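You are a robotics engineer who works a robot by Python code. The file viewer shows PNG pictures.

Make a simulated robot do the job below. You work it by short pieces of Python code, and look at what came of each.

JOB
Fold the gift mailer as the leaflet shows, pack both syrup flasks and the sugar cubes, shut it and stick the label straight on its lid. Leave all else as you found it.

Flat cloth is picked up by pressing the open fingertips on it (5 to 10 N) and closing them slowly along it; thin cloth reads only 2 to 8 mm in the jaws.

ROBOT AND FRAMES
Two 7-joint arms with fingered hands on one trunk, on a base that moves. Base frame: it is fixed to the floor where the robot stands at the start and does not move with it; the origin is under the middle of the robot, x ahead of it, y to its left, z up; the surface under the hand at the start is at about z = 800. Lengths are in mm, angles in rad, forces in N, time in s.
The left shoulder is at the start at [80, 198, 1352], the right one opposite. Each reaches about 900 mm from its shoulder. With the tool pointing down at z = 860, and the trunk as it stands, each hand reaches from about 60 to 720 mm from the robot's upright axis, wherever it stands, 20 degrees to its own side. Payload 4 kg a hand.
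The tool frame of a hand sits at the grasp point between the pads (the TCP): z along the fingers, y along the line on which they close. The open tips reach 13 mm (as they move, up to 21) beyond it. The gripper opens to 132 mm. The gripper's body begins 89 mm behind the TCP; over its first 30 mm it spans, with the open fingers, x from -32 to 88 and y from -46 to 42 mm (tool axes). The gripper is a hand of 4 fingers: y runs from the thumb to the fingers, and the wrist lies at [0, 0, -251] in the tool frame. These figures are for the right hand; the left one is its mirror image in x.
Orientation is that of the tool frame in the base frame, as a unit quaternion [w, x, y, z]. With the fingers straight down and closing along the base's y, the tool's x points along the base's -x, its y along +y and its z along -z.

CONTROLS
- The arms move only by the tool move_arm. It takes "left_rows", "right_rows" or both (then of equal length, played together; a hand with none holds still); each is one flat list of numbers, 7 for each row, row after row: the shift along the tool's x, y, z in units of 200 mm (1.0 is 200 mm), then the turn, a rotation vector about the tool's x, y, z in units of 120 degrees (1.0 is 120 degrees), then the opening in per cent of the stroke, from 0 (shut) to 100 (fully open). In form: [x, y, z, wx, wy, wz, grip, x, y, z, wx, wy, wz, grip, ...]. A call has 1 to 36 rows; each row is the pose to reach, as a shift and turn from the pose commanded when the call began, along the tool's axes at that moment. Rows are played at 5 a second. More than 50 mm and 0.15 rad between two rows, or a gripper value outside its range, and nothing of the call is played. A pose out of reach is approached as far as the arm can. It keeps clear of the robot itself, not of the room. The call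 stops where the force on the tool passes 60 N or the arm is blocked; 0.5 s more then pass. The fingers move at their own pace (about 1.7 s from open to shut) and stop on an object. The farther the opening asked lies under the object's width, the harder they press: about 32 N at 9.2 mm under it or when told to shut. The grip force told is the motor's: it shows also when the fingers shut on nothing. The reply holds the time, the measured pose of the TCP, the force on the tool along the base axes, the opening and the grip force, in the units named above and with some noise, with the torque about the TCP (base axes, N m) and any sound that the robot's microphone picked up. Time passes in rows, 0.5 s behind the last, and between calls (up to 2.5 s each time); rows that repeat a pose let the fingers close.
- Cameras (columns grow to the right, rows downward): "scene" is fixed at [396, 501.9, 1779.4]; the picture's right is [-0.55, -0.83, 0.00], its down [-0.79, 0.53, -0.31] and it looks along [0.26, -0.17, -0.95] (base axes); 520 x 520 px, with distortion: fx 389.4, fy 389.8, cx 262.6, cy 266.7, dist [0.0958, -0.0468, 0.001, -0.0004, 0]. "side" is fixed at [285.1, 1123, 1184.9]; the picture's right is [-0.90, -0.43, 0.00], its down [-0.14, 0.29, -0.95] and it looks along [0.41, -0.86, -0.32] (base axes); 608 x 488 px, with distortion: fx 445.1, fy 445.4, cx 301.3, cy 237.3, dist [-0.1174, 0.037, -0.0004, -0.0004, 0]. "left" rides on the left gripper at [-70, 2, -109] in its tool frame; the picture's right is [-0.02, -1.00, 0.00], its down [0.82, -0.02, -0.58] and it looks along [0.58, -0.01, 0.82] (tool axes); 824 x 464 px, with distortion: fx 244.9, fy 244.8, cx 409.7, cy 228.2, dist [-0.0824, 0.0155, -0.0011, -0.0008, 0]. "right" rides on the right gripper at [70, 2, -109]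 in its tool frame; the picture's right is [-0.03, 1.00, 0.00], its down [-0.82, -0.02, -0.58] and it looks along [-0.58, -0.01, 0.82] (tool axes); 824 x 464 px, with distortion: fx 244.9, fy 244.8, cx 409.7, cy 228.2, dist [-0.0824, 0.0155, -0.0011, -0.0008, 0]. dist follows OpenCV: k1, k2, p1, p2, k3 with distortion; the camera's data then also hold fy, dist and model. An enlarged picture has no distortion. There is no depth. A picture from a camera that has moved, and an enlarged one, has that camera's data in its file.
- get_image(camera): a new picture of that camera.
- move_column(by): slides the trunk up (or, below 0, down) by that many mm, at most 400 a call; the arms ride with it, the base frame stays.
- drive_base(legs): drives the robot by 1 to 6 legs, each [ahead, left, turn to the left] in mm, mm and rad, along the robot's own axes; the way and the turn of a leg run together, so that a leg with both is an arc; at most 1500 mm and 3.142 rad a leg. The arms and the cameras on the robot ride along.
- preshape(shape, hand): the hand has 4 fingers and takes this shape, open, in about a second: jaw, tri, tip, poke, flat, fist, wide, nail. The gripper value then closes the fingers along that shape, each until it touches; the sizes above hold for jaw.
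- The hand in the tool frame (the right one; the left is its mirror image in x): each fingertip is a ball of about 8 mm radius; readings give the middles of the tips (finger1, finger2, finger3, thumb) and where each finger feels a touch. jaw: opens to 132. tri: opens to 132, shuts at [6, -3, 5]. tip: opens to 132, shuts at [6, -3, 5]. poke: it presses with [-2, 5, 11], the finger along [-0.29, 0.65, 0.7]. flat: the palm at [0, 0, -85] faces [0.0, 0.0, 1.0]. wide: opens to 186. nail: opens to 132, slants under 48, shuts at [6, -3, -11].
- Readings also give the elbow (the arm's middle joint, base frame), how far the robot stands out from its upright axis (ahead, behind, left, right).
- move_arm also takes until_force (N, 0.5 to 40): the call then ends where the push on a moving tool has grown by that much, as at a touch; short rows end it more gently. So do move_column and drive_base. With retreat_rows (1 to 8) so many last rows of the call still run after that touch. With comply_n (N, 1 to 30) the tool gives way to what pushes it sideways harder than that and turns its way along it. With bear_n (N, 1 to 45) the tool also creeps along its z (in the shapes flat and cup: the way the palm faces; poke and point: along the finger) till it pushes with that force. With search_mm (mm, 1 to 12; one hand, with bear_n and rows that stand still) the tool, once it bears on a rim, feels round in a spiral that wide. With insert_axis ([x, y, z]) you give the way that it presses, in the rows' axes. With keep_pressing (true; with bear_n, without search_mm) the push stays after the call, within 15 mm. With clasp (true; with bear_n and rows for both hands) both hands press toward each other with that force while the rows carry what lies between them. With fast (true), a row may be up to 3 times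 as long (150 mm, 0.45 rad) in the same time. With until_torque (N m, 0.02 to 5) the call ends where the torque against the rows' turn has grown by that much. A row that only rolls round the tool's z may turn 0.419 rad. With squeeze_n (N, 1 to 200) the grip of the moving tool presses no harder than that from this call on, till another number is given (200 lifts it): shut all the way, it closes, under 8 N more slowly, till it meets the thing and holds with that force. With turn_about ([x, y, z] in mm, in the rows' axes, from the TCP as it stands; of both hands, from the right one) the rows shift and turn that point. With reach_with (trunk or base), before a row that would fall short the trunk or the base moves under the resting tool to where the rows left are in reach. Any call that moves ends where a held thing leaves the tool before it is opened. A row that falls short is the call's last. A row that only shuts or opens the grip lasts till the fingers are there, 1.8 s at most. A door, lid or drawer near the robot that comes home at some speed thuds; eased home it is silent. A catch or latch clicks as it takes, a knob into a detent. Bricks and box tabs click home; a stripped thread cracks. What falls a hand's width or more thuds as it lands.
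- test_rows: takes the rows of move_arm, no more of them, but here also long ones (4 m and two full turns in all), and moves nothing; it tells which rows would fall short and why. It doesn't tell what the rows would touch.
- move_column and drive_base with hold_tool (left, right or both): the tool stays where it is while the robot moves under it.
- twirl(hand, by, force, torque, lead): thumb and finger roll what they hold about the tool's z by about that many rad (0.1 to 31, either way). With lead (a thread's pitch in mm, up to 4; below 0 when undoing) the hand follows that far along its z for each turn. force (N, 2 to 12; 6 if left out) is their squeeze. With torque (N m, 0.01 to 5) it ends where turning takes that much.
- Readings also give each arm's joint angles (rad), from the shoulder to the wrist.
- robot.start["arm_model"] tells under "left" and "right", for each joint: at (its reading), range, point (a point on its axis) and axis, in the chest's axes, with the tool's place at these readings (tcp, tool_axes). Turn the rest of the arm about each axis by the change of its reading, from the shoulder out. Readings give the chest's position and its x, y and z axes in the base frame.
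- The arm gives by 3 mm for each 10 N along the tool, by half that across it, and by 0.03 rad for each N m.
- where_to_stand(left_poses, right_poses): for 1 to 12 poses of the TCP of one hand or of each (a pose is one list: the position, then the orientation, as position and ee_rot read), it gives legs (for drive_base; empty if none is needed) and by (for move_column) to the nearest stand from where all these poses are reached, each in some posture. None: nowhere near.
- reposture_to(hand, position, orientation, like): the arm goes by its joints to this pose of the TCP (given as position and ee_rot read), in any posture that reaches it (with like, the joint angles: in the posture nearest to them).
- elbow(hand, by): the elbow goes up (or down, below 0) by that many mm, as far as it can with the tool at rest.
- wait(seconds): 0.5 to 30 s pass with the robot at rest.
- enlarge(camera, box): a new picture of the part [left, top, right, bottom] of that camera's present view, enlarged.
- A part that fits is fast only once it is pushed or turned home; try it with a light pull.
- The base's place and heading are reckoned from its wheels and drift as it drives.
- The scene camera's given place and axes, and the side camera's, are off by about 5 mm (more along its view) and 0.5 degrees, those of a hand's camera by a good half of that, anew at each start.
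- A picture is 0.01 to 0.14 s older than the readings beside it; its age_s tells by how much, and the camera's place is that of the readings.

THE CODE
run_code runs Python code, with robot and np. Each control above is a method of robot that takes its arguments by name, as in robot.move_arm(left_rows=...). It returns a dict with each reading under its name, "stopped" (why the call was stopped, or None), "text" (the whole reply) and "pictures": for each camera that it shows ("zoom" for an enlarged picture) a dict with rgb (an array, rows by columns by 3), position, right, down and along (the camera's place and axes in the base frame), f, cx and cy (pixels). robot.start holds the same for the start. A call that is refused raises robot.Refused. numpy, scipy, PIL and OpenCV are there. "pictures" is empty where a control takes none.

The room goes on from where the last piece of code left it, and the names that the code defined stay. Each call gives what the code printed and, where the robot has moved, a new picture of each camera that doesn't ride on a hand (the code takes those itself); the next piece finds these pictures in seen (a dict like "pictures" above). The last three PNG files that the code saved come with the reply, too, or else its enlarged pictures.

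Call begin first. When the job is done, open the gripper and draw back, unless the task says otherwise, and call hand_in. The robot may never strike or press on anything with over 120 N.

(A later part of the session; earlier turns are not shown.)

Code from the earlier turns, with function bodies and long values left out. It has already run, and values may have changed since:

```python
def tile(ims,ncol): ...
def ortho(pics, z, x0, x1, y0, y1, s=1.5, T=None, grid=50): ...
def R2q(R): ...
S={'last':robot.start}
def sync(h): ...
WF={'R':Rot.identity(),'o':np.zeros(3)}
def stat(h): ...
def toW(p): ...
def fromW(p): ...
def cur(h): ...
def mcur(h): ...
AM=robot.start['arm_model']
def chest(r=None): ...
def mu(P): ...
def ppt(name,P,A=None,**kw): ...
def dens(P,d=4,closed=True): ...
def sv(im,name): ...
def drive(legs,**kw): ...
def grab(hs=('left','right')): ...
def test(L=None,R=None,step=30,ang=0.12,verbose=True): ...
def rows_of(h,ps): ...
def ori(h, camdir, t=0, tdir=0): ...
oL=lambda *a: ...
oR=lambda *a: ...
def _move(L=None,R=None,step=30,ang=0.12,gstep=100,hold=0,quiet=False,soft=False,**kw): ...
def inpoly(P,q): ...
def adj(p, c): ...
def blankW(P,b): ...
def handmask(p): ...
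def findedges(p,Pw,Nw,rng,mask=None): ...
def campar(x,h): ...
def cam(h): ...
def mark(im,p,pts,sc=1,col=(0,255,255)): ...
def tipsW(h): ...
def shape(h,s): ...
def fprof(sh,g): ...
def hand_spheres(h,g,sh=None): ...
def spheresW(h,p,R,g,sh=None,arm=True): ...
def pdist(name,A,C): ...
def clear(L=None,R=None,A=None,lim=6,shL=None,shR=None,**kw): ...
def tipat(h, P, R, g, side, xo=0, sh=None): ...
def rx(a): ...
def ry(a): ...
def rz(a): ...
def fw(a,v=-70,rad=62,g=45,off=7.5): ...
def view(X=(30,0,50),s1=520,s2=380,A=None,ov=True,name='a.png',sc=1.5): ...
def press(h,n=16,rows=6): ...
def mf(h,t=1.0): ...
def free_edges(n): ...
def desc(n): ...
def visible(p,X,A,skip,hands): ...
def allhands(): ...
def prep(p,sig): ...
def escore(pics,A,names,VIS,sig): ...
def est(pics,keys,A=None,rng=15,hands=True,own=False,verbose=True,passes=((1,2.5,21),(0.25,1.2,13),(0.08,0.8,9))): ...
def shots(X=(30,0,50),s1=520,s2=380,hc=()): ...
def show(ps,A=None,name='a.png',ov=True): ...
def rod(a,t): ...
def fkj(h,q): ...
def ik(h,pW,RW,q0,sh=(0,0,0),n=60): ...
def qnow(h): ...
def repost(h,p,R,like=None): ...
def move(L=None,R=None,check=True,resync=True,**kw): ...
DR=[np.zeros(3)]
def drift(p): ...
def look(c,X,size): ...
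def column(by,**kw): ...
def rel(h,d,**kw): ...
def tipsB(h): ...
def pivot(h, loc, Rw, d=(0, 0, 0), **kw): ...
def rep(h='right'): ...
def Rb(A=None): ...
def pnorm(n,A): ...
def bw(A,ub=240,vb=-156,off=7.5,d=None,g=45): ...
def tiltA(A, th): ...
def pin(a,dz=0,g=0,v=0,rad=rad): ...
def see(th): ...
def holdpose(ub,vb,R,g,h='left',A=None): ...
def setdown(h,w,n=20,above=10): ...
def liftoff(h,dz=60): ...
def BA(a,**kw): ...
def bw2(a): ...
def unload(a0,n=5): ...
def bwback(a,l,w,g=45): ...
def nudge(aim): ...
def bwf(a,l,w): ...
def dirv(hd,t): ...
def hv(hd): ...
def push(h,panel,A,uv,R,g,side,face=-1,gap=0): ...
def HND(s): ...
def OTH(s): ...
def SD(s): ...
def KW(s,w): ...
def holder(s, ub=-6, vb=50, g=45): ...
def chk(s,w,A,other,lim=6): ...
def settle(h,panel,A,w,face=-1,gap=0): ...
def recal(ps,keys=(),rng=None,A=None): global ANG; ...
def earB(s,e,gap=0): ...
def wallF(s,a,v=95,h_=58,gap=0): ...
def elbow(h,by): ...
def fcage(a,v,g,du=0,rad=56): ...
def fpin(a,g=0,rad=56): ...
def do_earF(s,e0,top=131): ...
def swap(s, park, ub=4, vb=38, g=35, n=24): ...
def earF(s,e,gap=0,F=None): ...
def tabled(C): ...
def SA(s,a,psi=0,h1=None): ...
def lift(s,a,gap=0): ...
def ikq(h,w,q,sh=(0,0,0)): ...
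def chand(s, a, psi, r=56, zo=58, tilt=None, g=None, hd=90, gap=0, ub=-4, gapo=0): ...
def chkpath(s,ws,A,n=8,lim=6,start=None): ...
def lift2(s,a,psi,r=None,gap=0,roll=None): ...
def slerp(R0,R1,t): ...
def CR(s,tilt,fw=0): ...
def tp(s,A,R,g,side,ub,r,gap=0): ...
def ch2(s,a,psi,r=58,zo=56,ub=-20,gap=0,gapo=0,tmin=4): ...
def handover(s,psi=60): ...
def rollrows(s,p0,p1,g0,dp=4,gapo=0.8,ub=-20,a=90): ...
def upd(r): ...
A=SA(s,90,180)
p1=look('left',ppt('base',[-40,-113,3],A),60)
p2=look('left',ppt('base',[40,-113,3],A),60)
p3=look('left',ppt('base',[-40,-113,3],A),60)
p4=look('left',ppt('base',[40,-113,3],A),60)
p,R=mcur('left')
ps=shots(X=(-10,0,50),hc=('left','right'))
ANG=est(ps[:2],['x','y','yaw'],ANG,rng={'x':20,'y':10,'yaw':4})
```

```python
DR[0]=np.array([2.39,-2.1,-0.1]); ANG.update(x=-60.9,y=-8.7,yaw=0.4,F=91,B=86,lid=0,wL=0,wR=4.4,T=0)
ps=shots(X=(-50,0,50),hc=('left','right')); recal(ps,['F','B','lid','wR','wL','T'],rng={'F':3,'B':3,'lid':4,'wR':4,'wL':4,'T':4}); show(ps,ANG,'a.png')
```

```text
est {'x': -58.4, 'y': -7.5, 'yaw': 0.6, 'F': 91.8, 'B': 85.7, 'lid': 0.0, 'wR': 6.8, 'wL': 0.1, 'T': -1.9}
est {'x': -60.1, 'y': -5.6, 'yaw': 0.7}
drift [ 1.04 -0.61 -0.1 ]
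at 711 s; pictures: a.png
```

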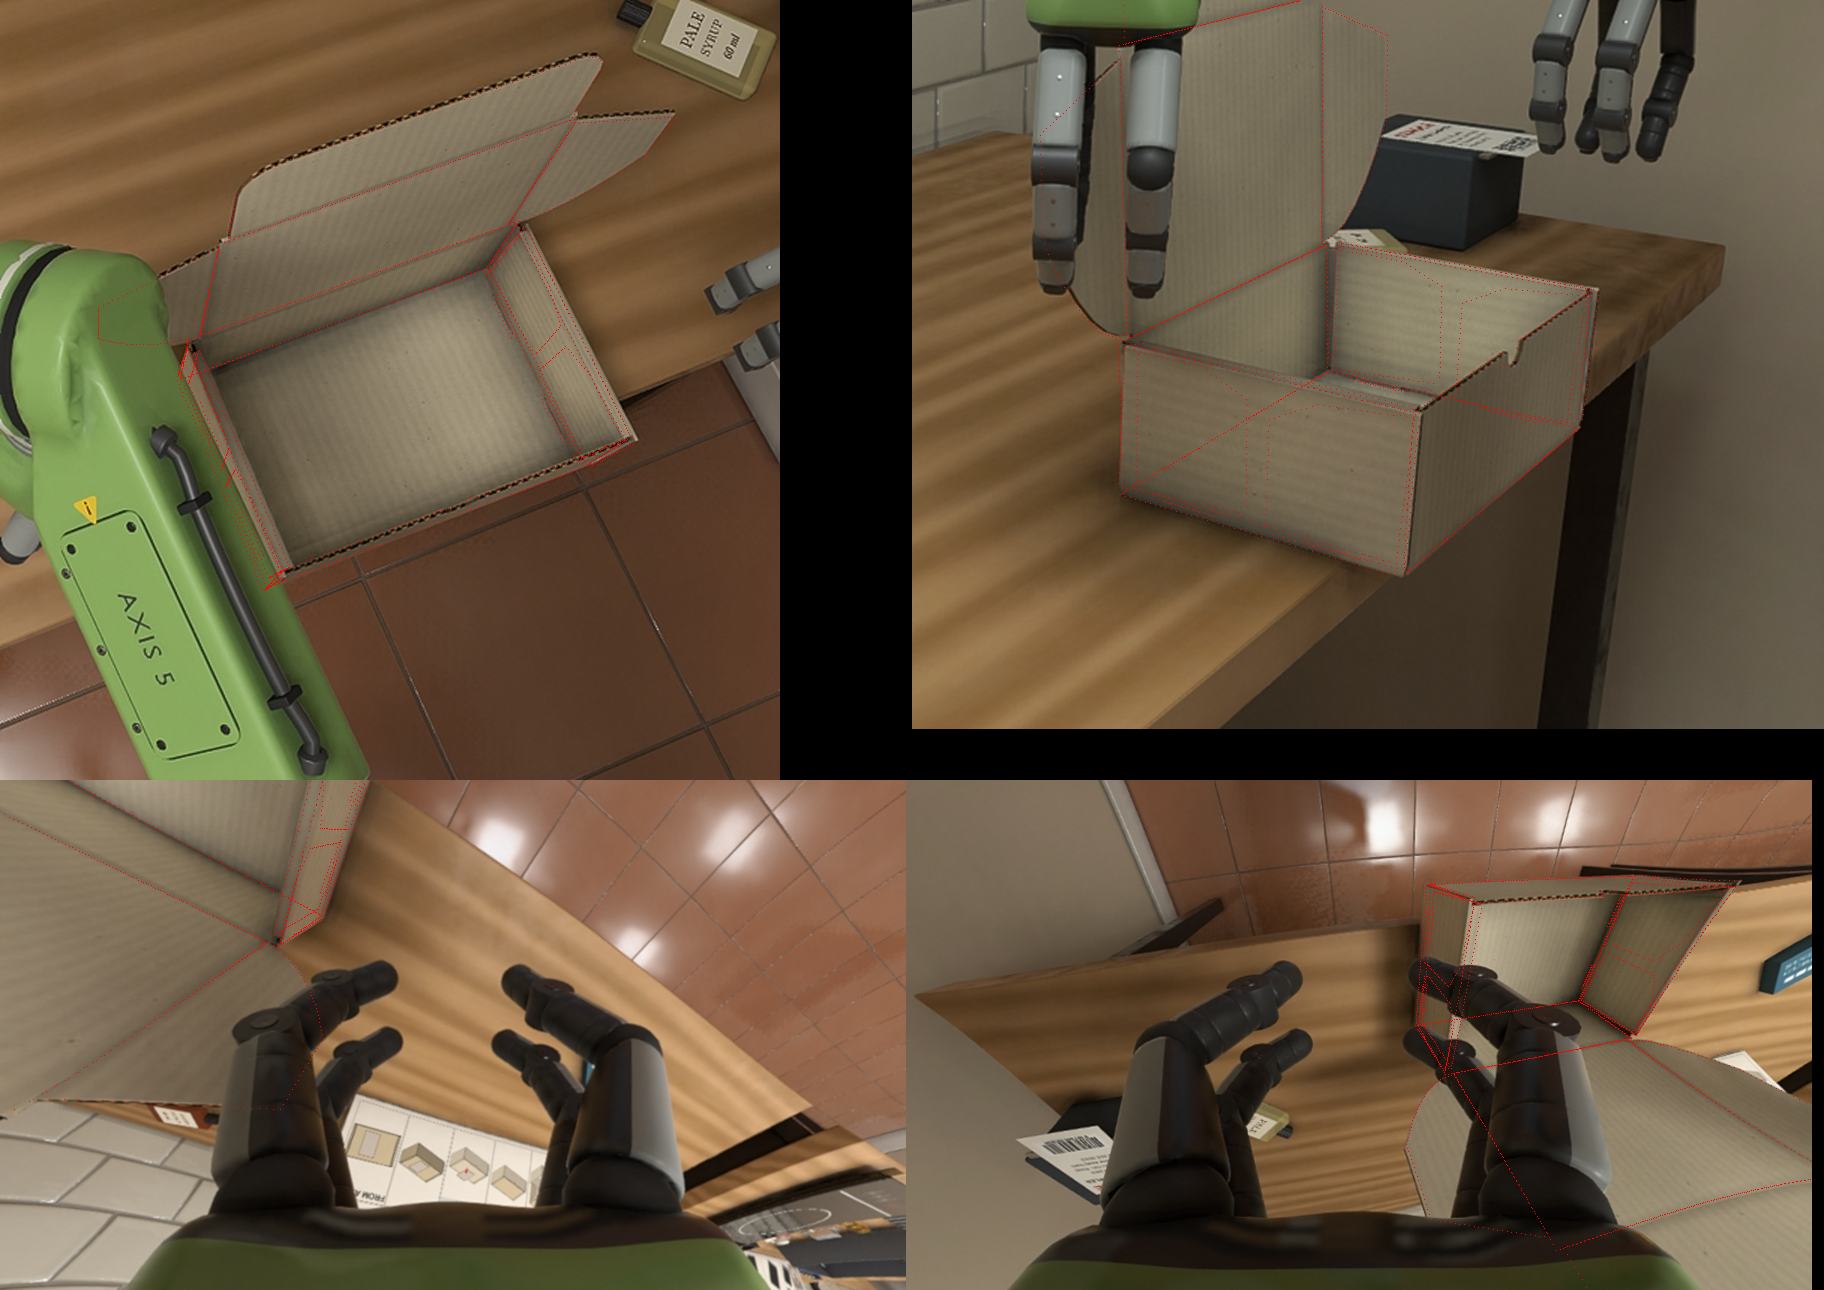

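```python
A1=est(ps,['oL','oR'],ANG,rng=4)
def wallp(s,ub=-12,z=52,g=30): return (ppt('base',[ub,s*118.5,z],ANG),CR(s,2),g)
WL,WR=wallp(1),wallp(-1); up=np.array([0,0,75.])
move(L=[(WL[0]+up+[0,10,15],WL[1],30),(WL[0]+up,WL[1],30)],R=[(WR[0]+up+[0,-10,15],WR[1],30),(WR[0]+up,WR[1],30)])
move(L=[WL],R=[WR],step=15)
move(L=[(None,None,0)],R=[(None,None,0)],hold=4,squeeze_n=8); print(S['last'].get('left_touch'),S['last'].get('right_touch'))
d=np.array([48,0,1.5]); pl,pr=cur('left')[0],cur('right')[0]
move(L=[(pl+d,None,None),(pl+d-[0,0,1.5],None,None)],R=[(pr+d,None,None),(pr+d-[0,0,1.5],None,None)],step=6,resync=False)
move(L=[(None,None,30)],R=[(None,None,30)],hold=3)
pl,pr=cur('left')[0],cur('right')[0]
move(L=[(pl+[0,0,70],None,None),([-60,240,170],oL(-160),35)],R=[(pr+[0,0,70],None,None),([-60,-250,170],oR(160),35)],step=20)
ANG.update(x=ANG['x']+48)
ps=shots(X=(-10,0,50),hc=('left','right')); recal(ps,['F','B','lid','oL','oR'],rng={'F':3,'B':3,'lid':4,'oL':3,'oR':3}); show(ps,ANG,'a.png')
```

```text
est {'oL': 90.4, 'oR': 91.7}
L p [-71.85 113.59 123.84] err [ 1.14  1.21 -3.16] aerr 0.002 F [-0.41 -1.24 -0.4 ] w 40.6 gf 0.0 q [-0.11  0.11  1.43  0.21  0.8  -2.17 -0.69]
R p [ -69.08 -124.33  127.34] err [1.46 0.27 0.34] aerr 0.005 F [ 0.02  0.73 -0.4 ] w 38.8 gf 0.0 q [-0.17  0.13  1.41  0.21  0.79 -2.17 -0.64]
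L p [-73.42 112.48  54.44] err [-0.44  0.09  2.44] aerr 0.004 F [0.51 0.02 0.  ] w 40.6 gf 0.0 q [-0.11  0.09  1.26  0.28  0.69 -1.98 -0.79]
R p [ -73.33 -124.26   52.04] err [-2.78  0.34  0.04] aerr 0.005 F [0.87 0.22 0.4 ] w 38.8 gf 0.2 q [-0.17  0.11  1.24  0.28  0.68 -1.97 -0.75]
L p [-73.47 112.67  54.34] err [-0.05  0.19 -0.1 ] aerr 0.004 F [-0.15  1.41  0.7 ] w 6.3 gf 7.9 q [-0.11  0.09  1.26  0.28  0.69 -1.99 -0.79]
R p [ -73.45 -124.19   52.14] err [-0.12  0.07  0.1 ] aerr 0.005 F [-0.05 -1.04  0.4 ] w 4.8 gf 8.6 q [-0.17  0.11  1.24  0.28  0.68 -1.97 -0.75]
[[-17.6, 8.4, 4.5], [18.5, 7.9, 3.7], [18.2, -2.1, 4.8], [-17.5, -2.3, 4.4]] [[18.5, 4.2, 5.0], [-18.2, 3.9, 4.9], [-18.0, -5.3, 4.6], [17.9, -6.1, 5.6]]
L p [-25.91 113.32  54.34] err [-0.49  0.84 -0.1 ] aerr 0.004 F [-0.15 -0.24  2.  ] w 6.2 gf 7.8 q [-0.1   0.39  0.98  0.2   0.65 -1.91 -0.85]
R p [ -24.77 -124.7    55.04] err [ 0.56 -0.44  3.  ] aerr 0.005 F [-0.56 -0.65  0.4 ] w 4.8 gf 7.9 q [-0.16  0.41  0.97  0.2   0.64 -1.9  -0.81]
L p [-24.02 114.    53.94] err [ 1.4   1.52 -0.5 ] aerr 0.002 F [ 0.8  -0.32 -0.5 ] w 40.7 gf 0.0 q [-0.1   0.39  0.98  0.2   0.65 -1.91 -0.85]
R p [ -24.43 -125.24   52.34] err [ 0.9  -0.98  0.3 ] aerr 0.005 F [-0.51 -0.02  0.2 ] w 37.5 gf 0.1 q [-0.16  0.41  0.96  0.2   0.64 -1.9  -0.81]
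L p [-61.04 237.   169.74] err [-1.04 -3.   -0.26] aerr 0.004 F [0.07 0.12 0.7 ] w 46.5 gf 0.1 q [ 0.12  0.23  1.49  0.07  0.79 -2.23 -0.55]
R p [ -60.94 -249.7   169.74] err [-0.94  0.3  -0.26] aerr 0.006 F [-0.1   0.39  0.  ] w 43.6 gf 0.1 q [ 0.07  0.22  1.51  0.06  0.8  -2.24 -0.48]
est {'x': -12.2, 'y': -6.4, 'yaw': 0.9, 'F': 92.2, 'B': 85.9, 'lid': 0.0, 'oL': 89.2, 'oR': 90.4}
est {'x': -10.6, 'y': -6.1, 'yaw': 0.7}
drift [ 2.32 -0.39 -0.1 ]
at 725 s; pictures: scene, side, a.png
```

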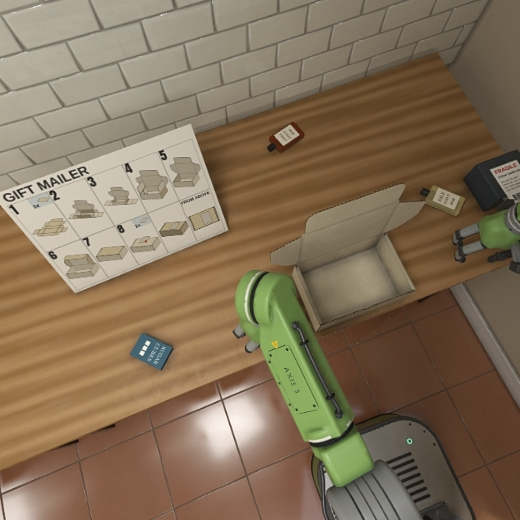

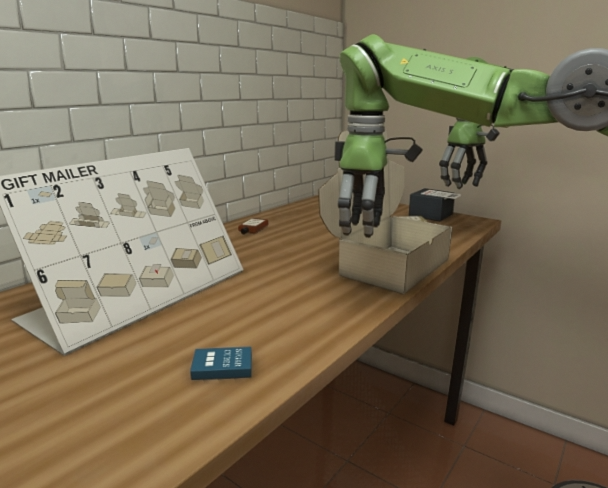

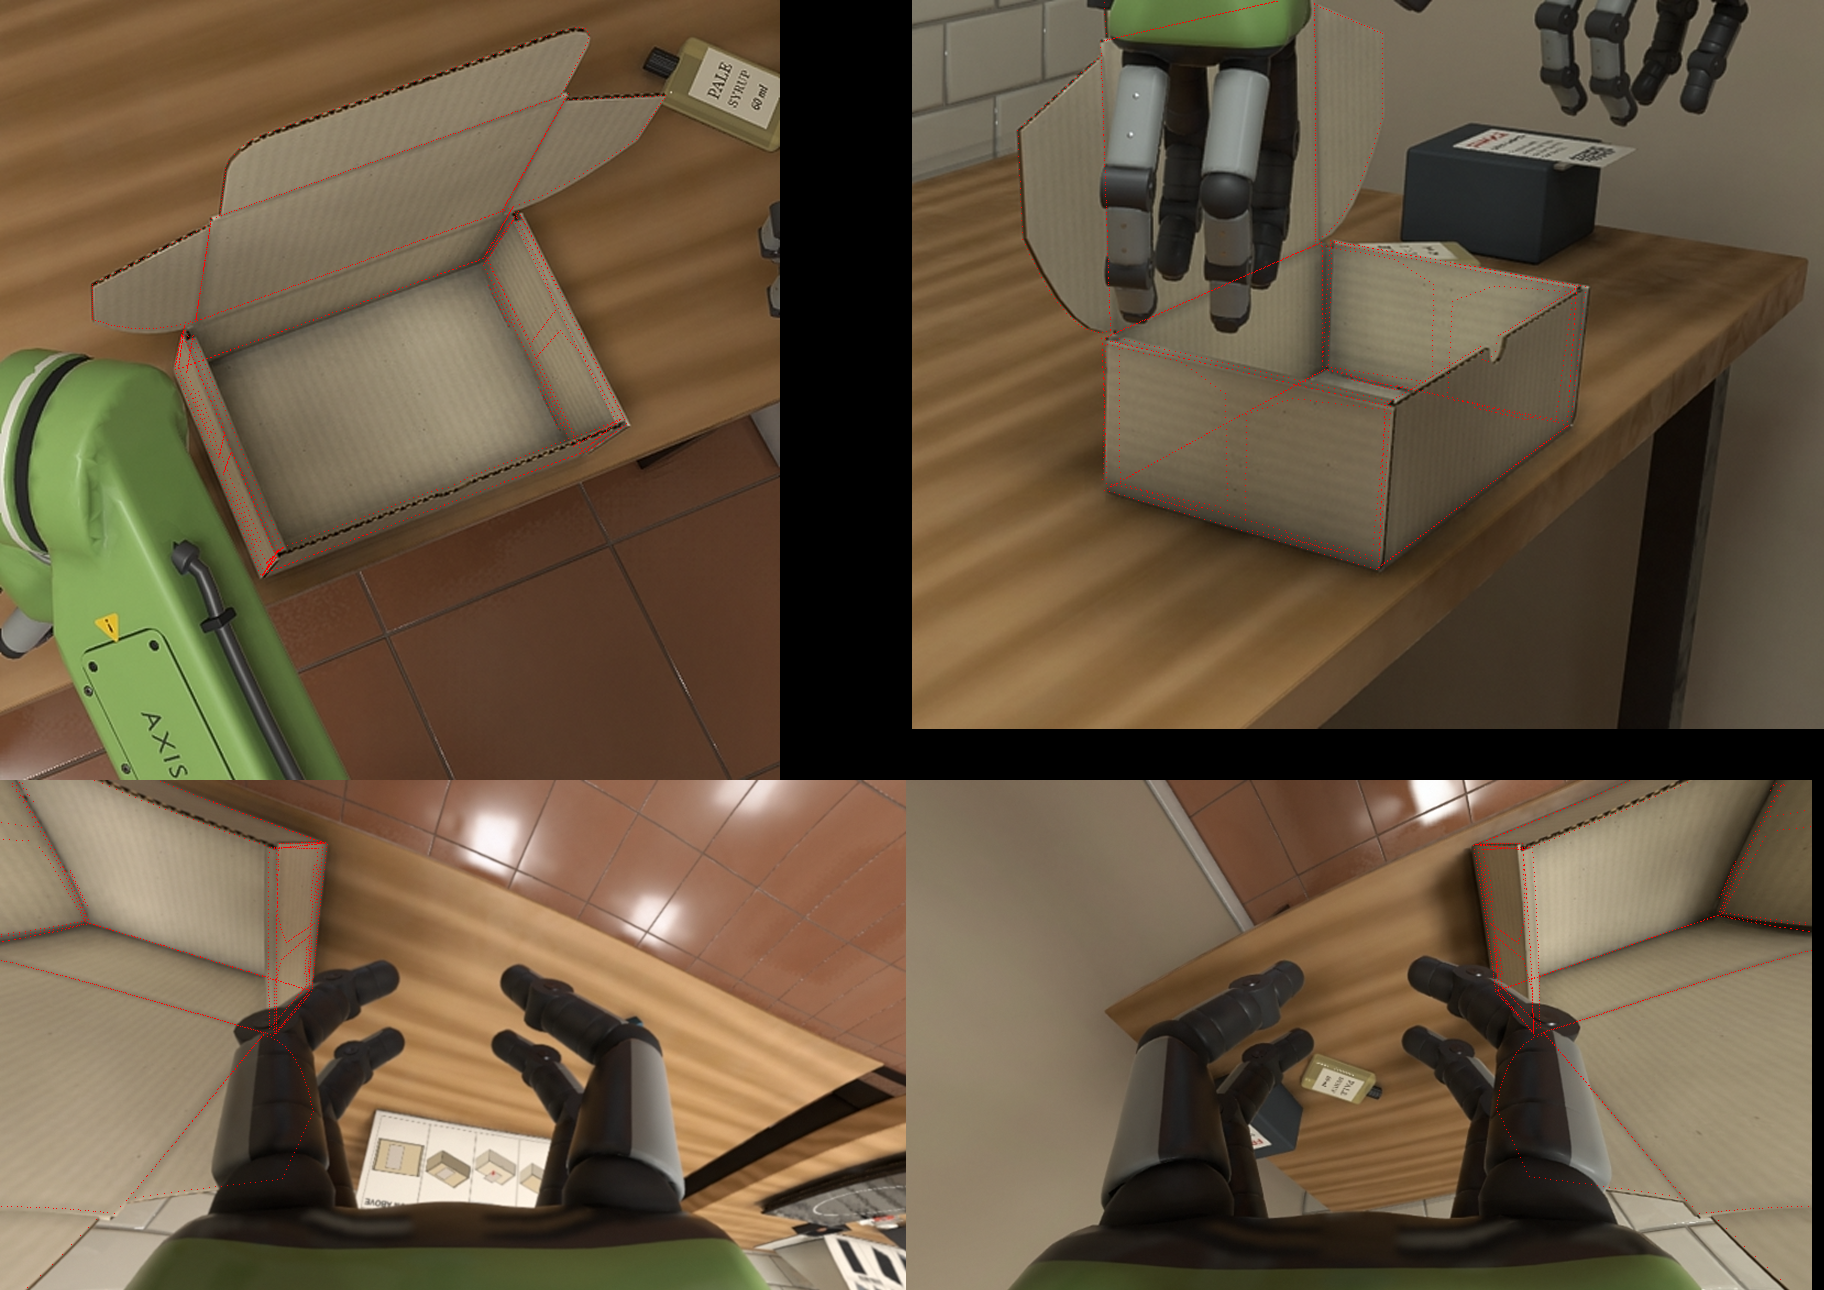

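```python
TW=lambda:(WF['R'].as_matrix(),WF['o'])
ims=[]
for X in ((125,-345,10),(460,-15,10),(0,510,10)):
    a=look('scene',X,200); b=look('side',X,200)
    ims+= [np.array(ortho([a],22,X[0]-80,X[0]+80,X[1]-80,X[1]+80,3,T=TW(),grid=20)), b['rgb']]
sv(tile(ims,2),'a.png')
```

```text
at 725 s; pictures: a.png
```

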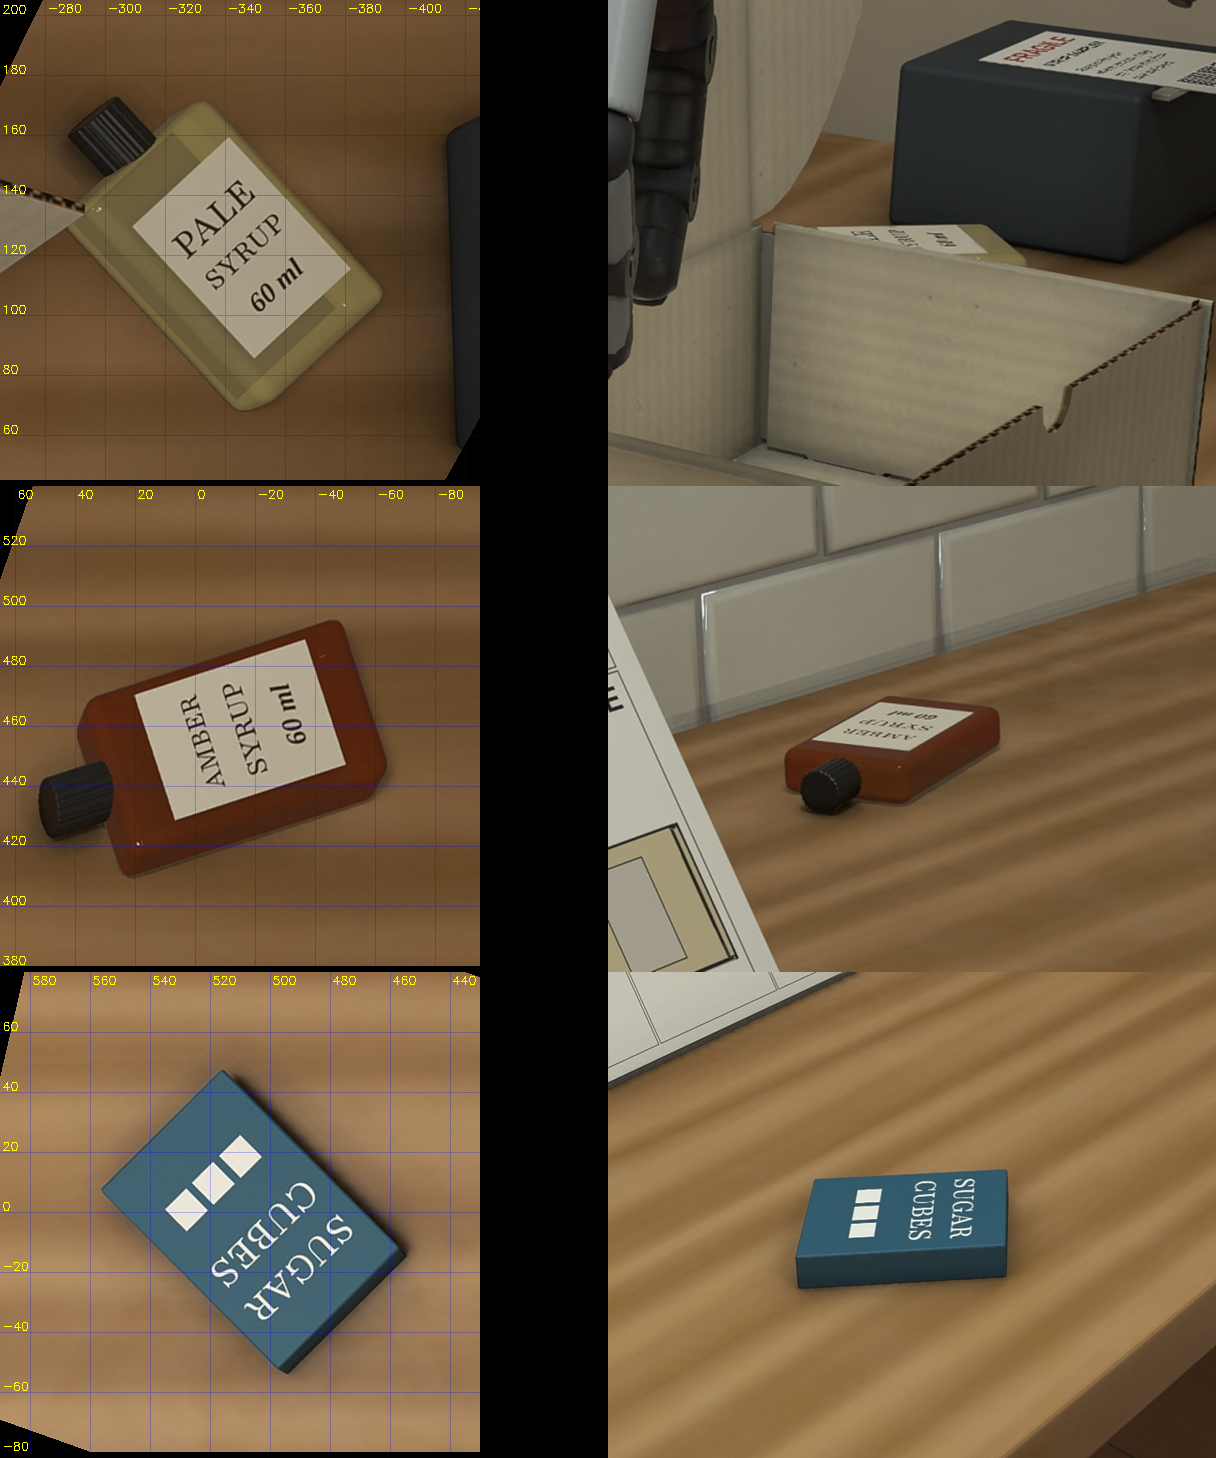

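```python
ITEM={'pale':(122.3,-345.5,42.7),'amber':(458.8,-15,107.9),'sugar':(-2.4,506,45.2)}
for k in ('point','axis','range'): print(k,np.round(AM['right'][k],2).tolist())
def poseB(p,R): return [float(x) for x in toW(np.array(p,float))]+R2q(WF['R']*R)
for nm,R in (('pale',oR(42.7)),('amber',oR(107.9))):
    r=robot.where_to_stand(right_poses=[poseB([*ITEM[nm][:2],14],R),poseB([*ITEM[nm][:2],120],R)]); print(nm,r.get('legs'),r.get('by'))
r=robot.where_to_stand(left_poses=[poseB([*ITEM['sugar'][:2],14],oL(-45))]); print(r.get('legs'),r.get('by'))
a=robot.enlarge(camera='scene',box=[280,340,460,520])['pictures']['zoom']; sv(a['rgb'],'a.png')
print(fromW(chest()[0]))
```

```text
point [[78.4, -198.2, 100.2], [78.5, -198.1, 0.1], [16.7, -229.4, -152.8], [125.3, -174.5, -274.1], [217.6, -127.8, -263.4], [383.8, -43.8, -171.9], [384.0, -43.7, -241.9]]
axis [[0.0, 0.0, -1.0], [0.45, -0.89, 0.0], [0.45, -0.89, 0.0], [0.45, -0.89, 0.0], [0.8, 0.4, 0.44], [0.57, 0.66, -0.5], [0.0, 0.0, -1.0]]
range [[-1.87, 1.87], [-1.15, 2.16], [-0.45, 1.66], [0.03, 2.57], [-2.86, 2.86], [-2.86, 2.86], [-3.0, 3.0]]
pale [[225.0, -75.0, 0.0]] 0.0
amber [[525.0, 150.0, 0.0]] -100.0
[[150.0, 150.0, 0.0]] 0.0
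[-642.81  -22.8   495.44]
at 725 s; pictures: scene, side, a.png
```

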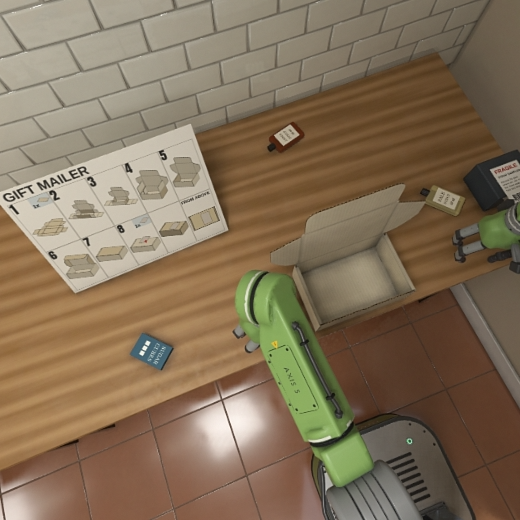

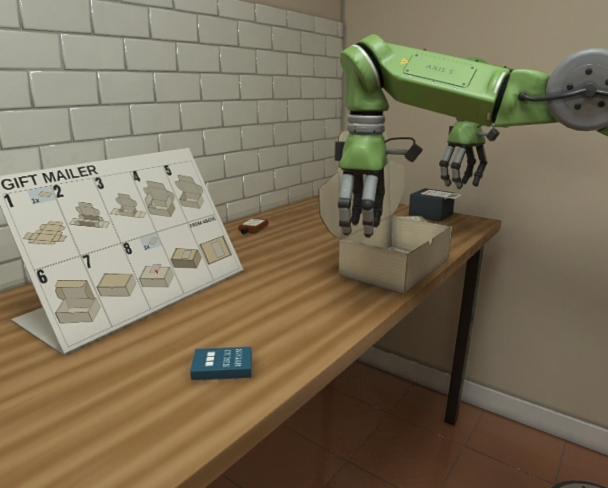

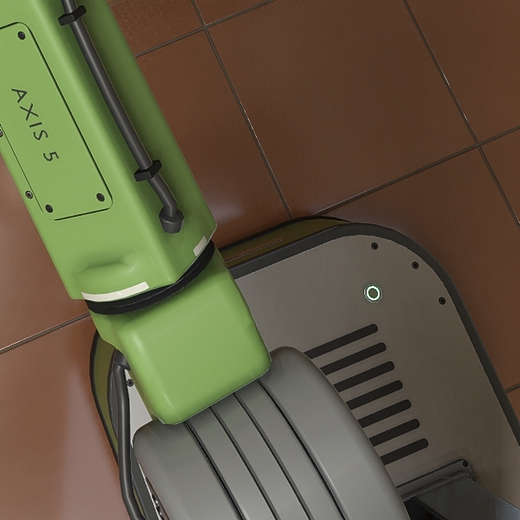

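```python
move(R=[([-150,-250,170],oR(100),35),([-200,-250,170],oR(30),80)])
p=cam('right')
bx,by=fromW(chest()[0])[:2]
ims=[np.array(ortho([p],z,bx-300,bx+350,by-320,by+320,1,T=TW(),grid=50)) for z in (-550,0)]
sv(tile(ims+[p['rgb']],3),'a.png'); print(bx,by)
```

```text
R p [-198.9  -248.72  169.74] err [ 1.1   1.28 -0.26] aerr 0.005 F [-0.51 -0.02  0.  ] w 102.4 gf 0.1 q [ 0.09 -0.57  1.68  0.94  1.25 -2.81  2.21]
-641.8908927442599 -22.773461621978406
at 729 s; pictures: scene, side
```

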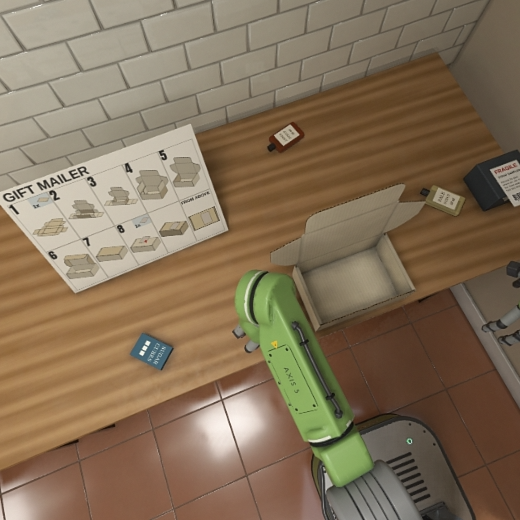

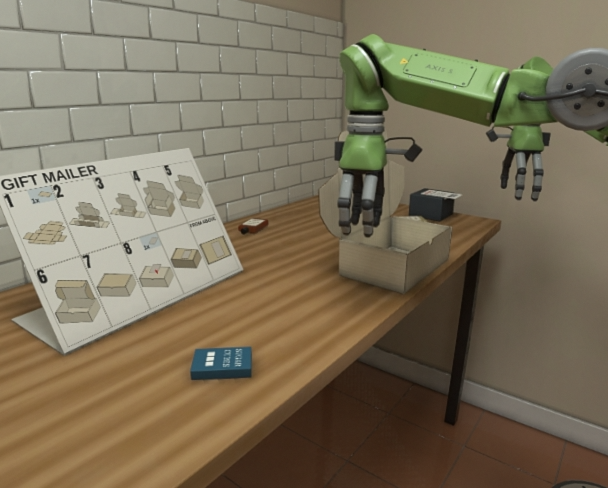

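```python
sv(p['rgb'],'b.png'); sv(tile(ims,2),'c.png')
```

```text
at 729 s; pictures: b.png, c.png
```

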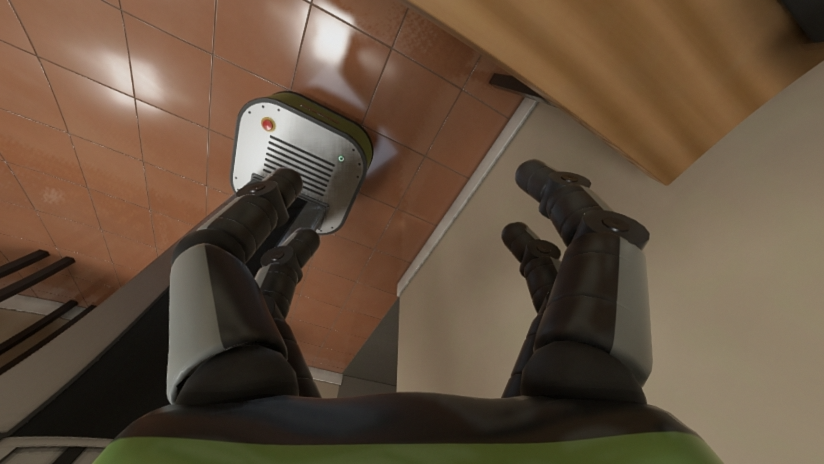

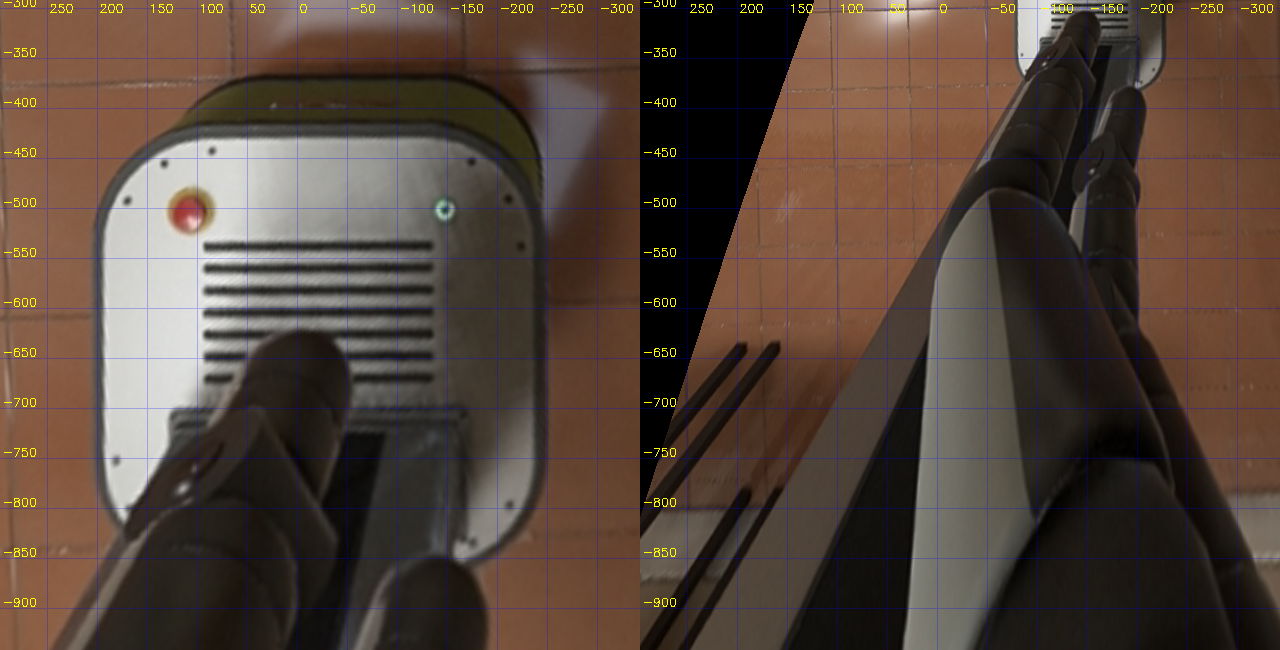

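```python
move(L=[([-170,470,170],oL(-120),70),([-400,640,170],oL(-90),70)],R=[([-130,-300,160],oR(100),62)])
drive([[250,0,0]])
stat('left'); stat('right'); print(fromW(chest()[0]))
```

```text
L p [-402.25  641.75  169.44] err [-2.25  1.75 -0.56] aerr 0.005 F [ 0.02 -0.1   0.  ] w 87.9 gf 0.1 q [ 1.23  0.15  1.57  0.09  0.81 -2.25 -0.43]
R p [-131.14 -300.02  162.24] err [-1.14 -0.02  2.24] aerr 0.006 F [-0.17 -0.15  0.9 ] w 80.7 gf 0.0 q [ 0.19 -0.09  1.29  0.86  1.31 -2.88  0.95]
base [-399.86  -26.1 ] 0.11253401929483076 None []
L p [-151.05  641.34  168.64] err [0. 0. 0.] aerr 0.000 F [ 0.32 -0.02 -0.1 ] w 87.9 gf 0.0 q [ 1.24  0.15  1.57  0.08  0.81 -2.25 -0.43]
R p [ 117.7  -301.74  160.74] err [0. 0. 0.] aerr 0.000 F [ 0.   0.  -1.5] w 80.7 gf 0.0 q [ 0.19 -0.11  1.31  0.87  1.31 -2.88  0.96]
[-391.47  -20.91  494.54]
at 735 s; pictures: scene, side
```

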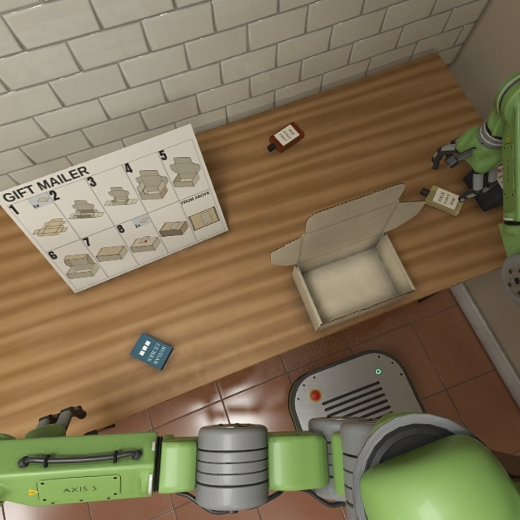

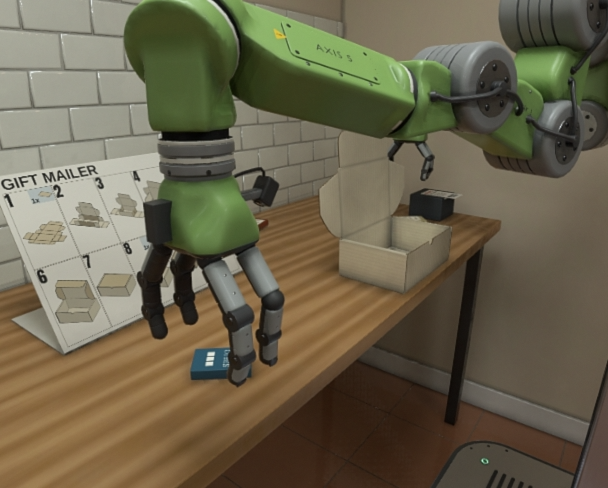

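```python
def armclear(h,pts,A=None,rad=65):
    P=np.vstack([np.linspace(pts[i],pts[i+1],6) for i in range(1,6)]); A=A or ANG
    d={n:float((pdist(n,A,P)-rad).min()) for n in ('lid','T','wL','wR','B')}; n=min(d,key=d.get); return n,round(d[n])
GA=(np.array([458.8,-15,13.]),oR(107.9),62)
for sh in ((240,-60,0),(260,-60,0),(240,-30,0),(270,-80,0)):
    q=qnow('right'); o=[]
    for w in (([370,-300+sh[1],160],oR(100)),([430,-150,120],oR(105)),(GA[0]+[0,0,70],GA[1]),GA):
        q,e,pts=ik('right',w[0],w[1],q,sh=np.array(sh,float)); o.append((round(e,3),armclear('right',pts),pts[3].round(0).tolist()))
    print(sh,o,q)
```

```text
(240, -60, 0) [(np.float64(0.0), ('wR', 93), [89.0, -309.0, 300.0]), (np.float64(0.001), ('wR', 51), [142.0, -224.0, 292.0]), (np.float64(0.001), ('T', 32), [183.0, -152.0, 330.0]), (np.float64(0.0), ('T', 34), [189.0, -149.0, 326.0])] [-0.46  0.93  0.03  0.53  0.56 -1.79  0.71]
(260, -60, 0) [(np.float64(0.0), ('wR', 91), [89.0, -306.0, 300.0]), (np.float64(0.001), ('wR', 50), [144.0, -226.0, 289.0]), (np.float64(0.0), ('T', 31), [186.0, -155.0, 316.0]), (np.float64(0.0), ('T', 28), [188.0, -155.0, 301.0])] [-0.47  0.74  0.21  0.62  0.61 -1.91  0.78]
(240, -30, 0) [(np.float64(0.0), ('wR', 72), [89.0, -279.0, 300.0]), (np.float64(0.0), ('wR', 41), [140.0, -207.0, 288.0]), (np.float64(0.0), ('T', 11), [178.0, -138.0, 315.0]), (np.float64(0.0), ('T', 10), [180.0, -138.0, 305.0])] [-0.41  0.81  0.12  0.64  0.6  -1.89  0.71]
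(270, -80, 0) [(np.float64(0.0), ('wR', 106), [89.0, -325.0, 300.0]), (np.float64(0.0), ('wR', 59), [147.0, -239.0, 291.0]), (np.float64(0.0), ('T', 44), [192.0, -166.0, 319.0]), (np.float64(0.0), ('T', 42), [194.0, -165.0, 304.0])] [-0.51  0.74  0.23  0.59  0.6  -1.89  0.81]
at 735 s; pictures: none, as the robot has not moved
```

```python
move(L=[([-240,650,175],oL(-90),70)])
drive([[268,-80,0]]); print(fromW(chest()[0]))
move(R=[([420,-200,140],oR(105),62),(GA[0]+[0,0,75],GA[1],62)],step=20)
pr=cam('right'); pz=look('right',(458.8,-15,20),200)
def ortho1(p,X,z,s=3,h=80): return np.array(ortho([p],z,X[0]-h,X[0]+h,X[1]-h,X[1]+h,s,T=TW(),grid=20))
sv(tile([pr['rgb'],ortho1(pz,(460,-15),21)],2),'b.png')
```

```text
L p [-241.4   648.55  174.24] err [-1.4  -1.45 -0.76] aerr 0.004 F [-0.12 -0.75  0.3 ] w 87.9 gf 0.0 q [ 1.41  0.07  1.63  0.11  0.84 -2.29 -0.58]
base [-127.26 -104.75] 0.28442135783407885 None []
[-124.45 -101.17  493.94]
R p [455.   -13.57  89.54] err [-3.8   1.43  1.54] aerr 0.002 F [ 0.36 -0.22 -0.1 ] w 80.7 gf 0.1 q [-0.51  0.63  0.64  0.41  0.69 -2.05  0.89]
at 743 s; pictures: scene, side, b.png
```

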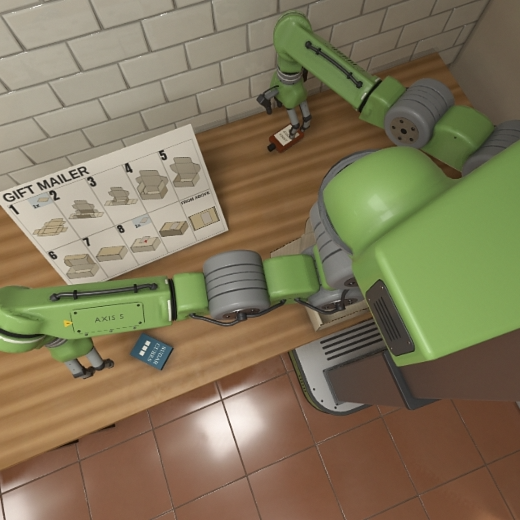

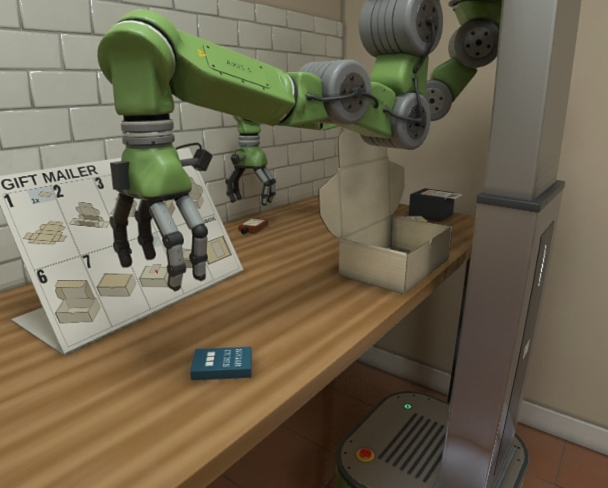

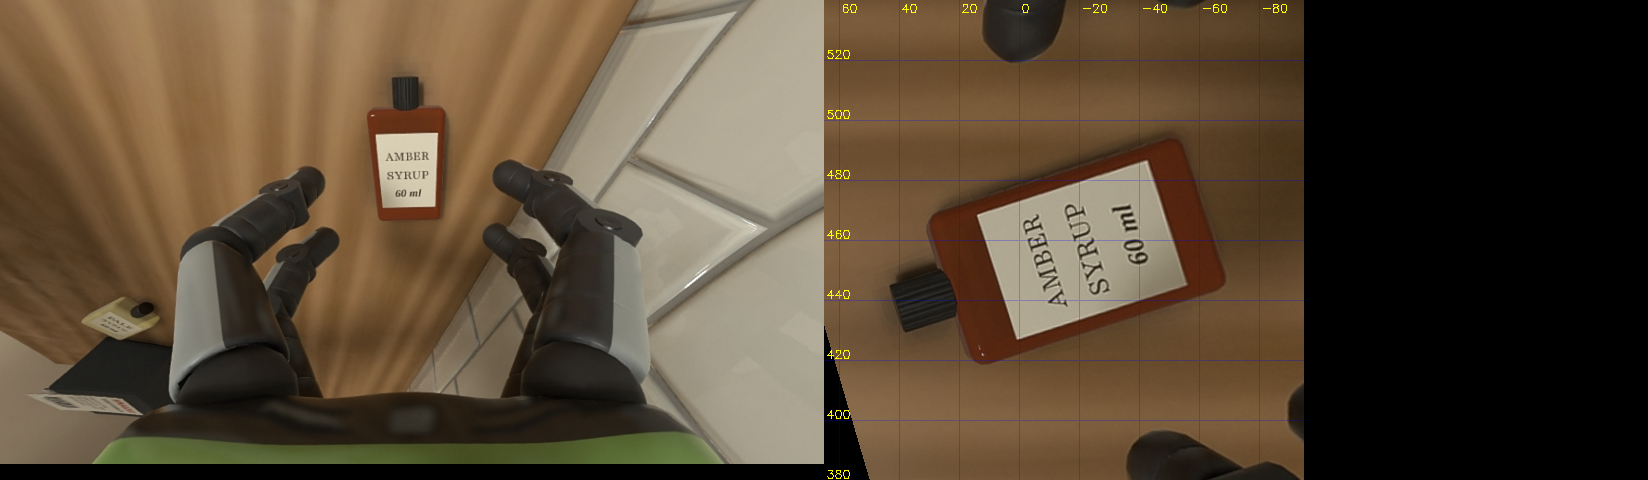

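```python
move(R=[([457.5,-18.5,45],GA[1],58)],step=15)
move(R=[([456.6,-18.5,16.5],GA[1],58)],step=8)
r=move(R=[(None,None,0)],hold=5,squeeze_n=18); print(S['last'].get('right_touch'),S['last']['right_fingertips'])
rel('right',[0,0,25],step=6); print(mf('right'))
rel('right',[0,0,45],step=12); print(S['last'].get('right_touch'))
sv(tile([cam('right')['rgb'],look('side',(458,-18,60),250)['rgb']],2),'b.png')
```

```text
R p [459.76 -16.1   46.24] err [2.26 2.4  1.24] aerr 0.003 F [-0.07 -0.12  0.4 ] w 76.1 gf 0.0 q [-0.5   0.68  0.48  0.4   0.61 -1.89  0.8 ]
R p [457.09 -20.68  15.34] err [ 0.49 -2.18 -1.16] aerr 0.004 F [-0.22 -0.36 -0.1 ] w 75.9 gf 0.0 q [-0.5   0.7   0.4   0.39  0.56 -1.79  0.75]
R p [456.09 -22.06  14.94] err [-0.99 -1.38 -0.4 ] aerr 0.004 F [-0.73  0.85 -0.3 ] w 50.6 gf 18.0 q [-0.5   0.69  0.4   0.4   0.56 -1.79  0.74]
[[18.2, 27.6, 4.7], [-17.9, 27.6, 4.6], [-18.4, -27.9, 4.6], [18.6, -27.8, 4.8]] [[18.2, 32.7, 5.2], [-18.5, 33.4, 4.9], [-17.7, -32.4, 4.3], [17.9, -32.5, 4.9]]
R p [456.99 -21.12  40.04] err [-0.1  -0.44 -0.3 ] aerr 0.004 F [ 0.34  0.7  -1.4 ] w 50.6 gf 18.1 q [-0.5   0.65  0.51  0.41  0.61 -1.89  0.79]
[-0.13  0.2  -0.9 ]
R p [457.04 -22.55  84.04] err [-0.05 -1.87 -1.3 ] aerr 0.004 F [-0.1  -0.44 -1.  ] w 50.6 gf 17.4 q [-0.5   0.6   0.66  0.39  0.68 -2.03  0.86]
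[[18.4, 27.5, 5.2], [-17.9, 27.7, 4.6], [-18.2, -27.5, 5.2], [18.1, -28.0, 5.2]]
at 752 s; pictures: scene, side, b.png
```

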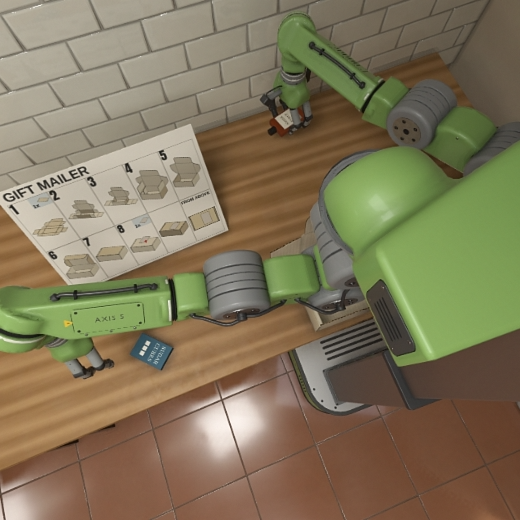

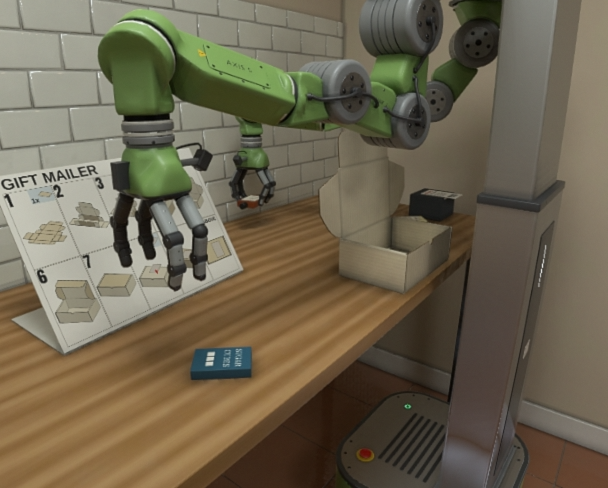

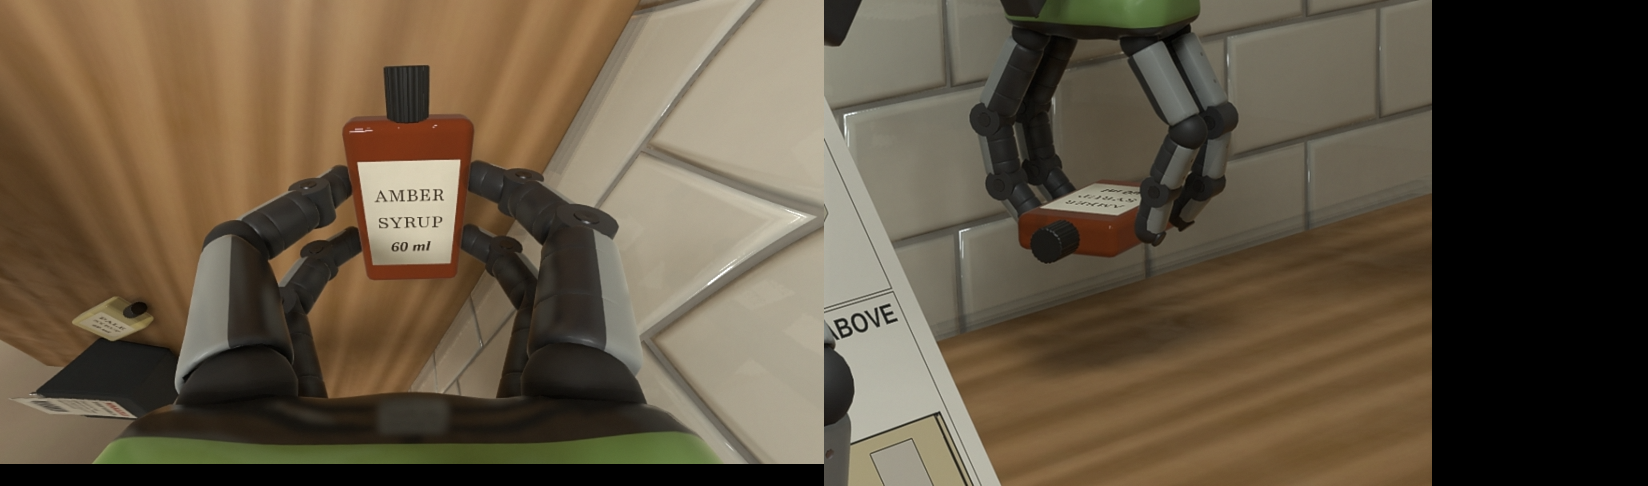

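```python
move(R=[([430,-180,125],oR(125),None),([410,-320,140],oR(165),None)],step=20)
drive([[-400,0,0]])
move(R=[([-60,-300,145],oR(175),None)],step=20)
drive([[0,80,0]]); print(fromW(chest()[0])); stat('right')
ps=shots(X=(-10,0,50),hc=('left','right')); recal(ps,['F','B','lid'],rng={'F':3,'B':3,'lid':4}); show(ps,ANG,'a.png')
```

```text
R p [ 411.29 -321.66  139.14] err [ 1.29 -1.66 -0.86] aerr 0.002 F [-0.39 -0.51 -1.5 ] w 50.6 gf 18.3 q [ 0.05 -0.03  1.22  0.78  1.07 -2.6  -0.29]
base [-526.72 -105.83] 0.45630869637332516 None []
R p [ -58.38 -301.22  143.64] err [ 1.62 -1.22 -1.36] aerr 0.004 F [-0.07 -0.12 -1.8 ] w 50.6 gf 18.2 q [ 0.02 -0.43  1.46  0.96  1.12 -2.67 -0.37]
base [-526.27  -22.23] 0.22712557832099556 None []
[-523.87  -16.99  508.14]
R p [ -58.61 -219.02  142.04] err [0. 0. 0.] aerr 0.000 F [ 0.07 -0.29 -1.  ] w 50.6 gf 18.1 q [ 0.02 -0.43  1.46  0.96  1.12 -2.67 -0.37]
est {'x': -11.0, 'y': -6.0, 'yaw': 0.9, 'F': 92.4, 'B': 85.9, 'lid': -0.1}
est {'x': -8.3, 'y': -8.5, 'yaw': 0.6}
drift [ 4.49 -2.41 -0.1 ]
at 762 s; pictures: scene, side, a.png
```

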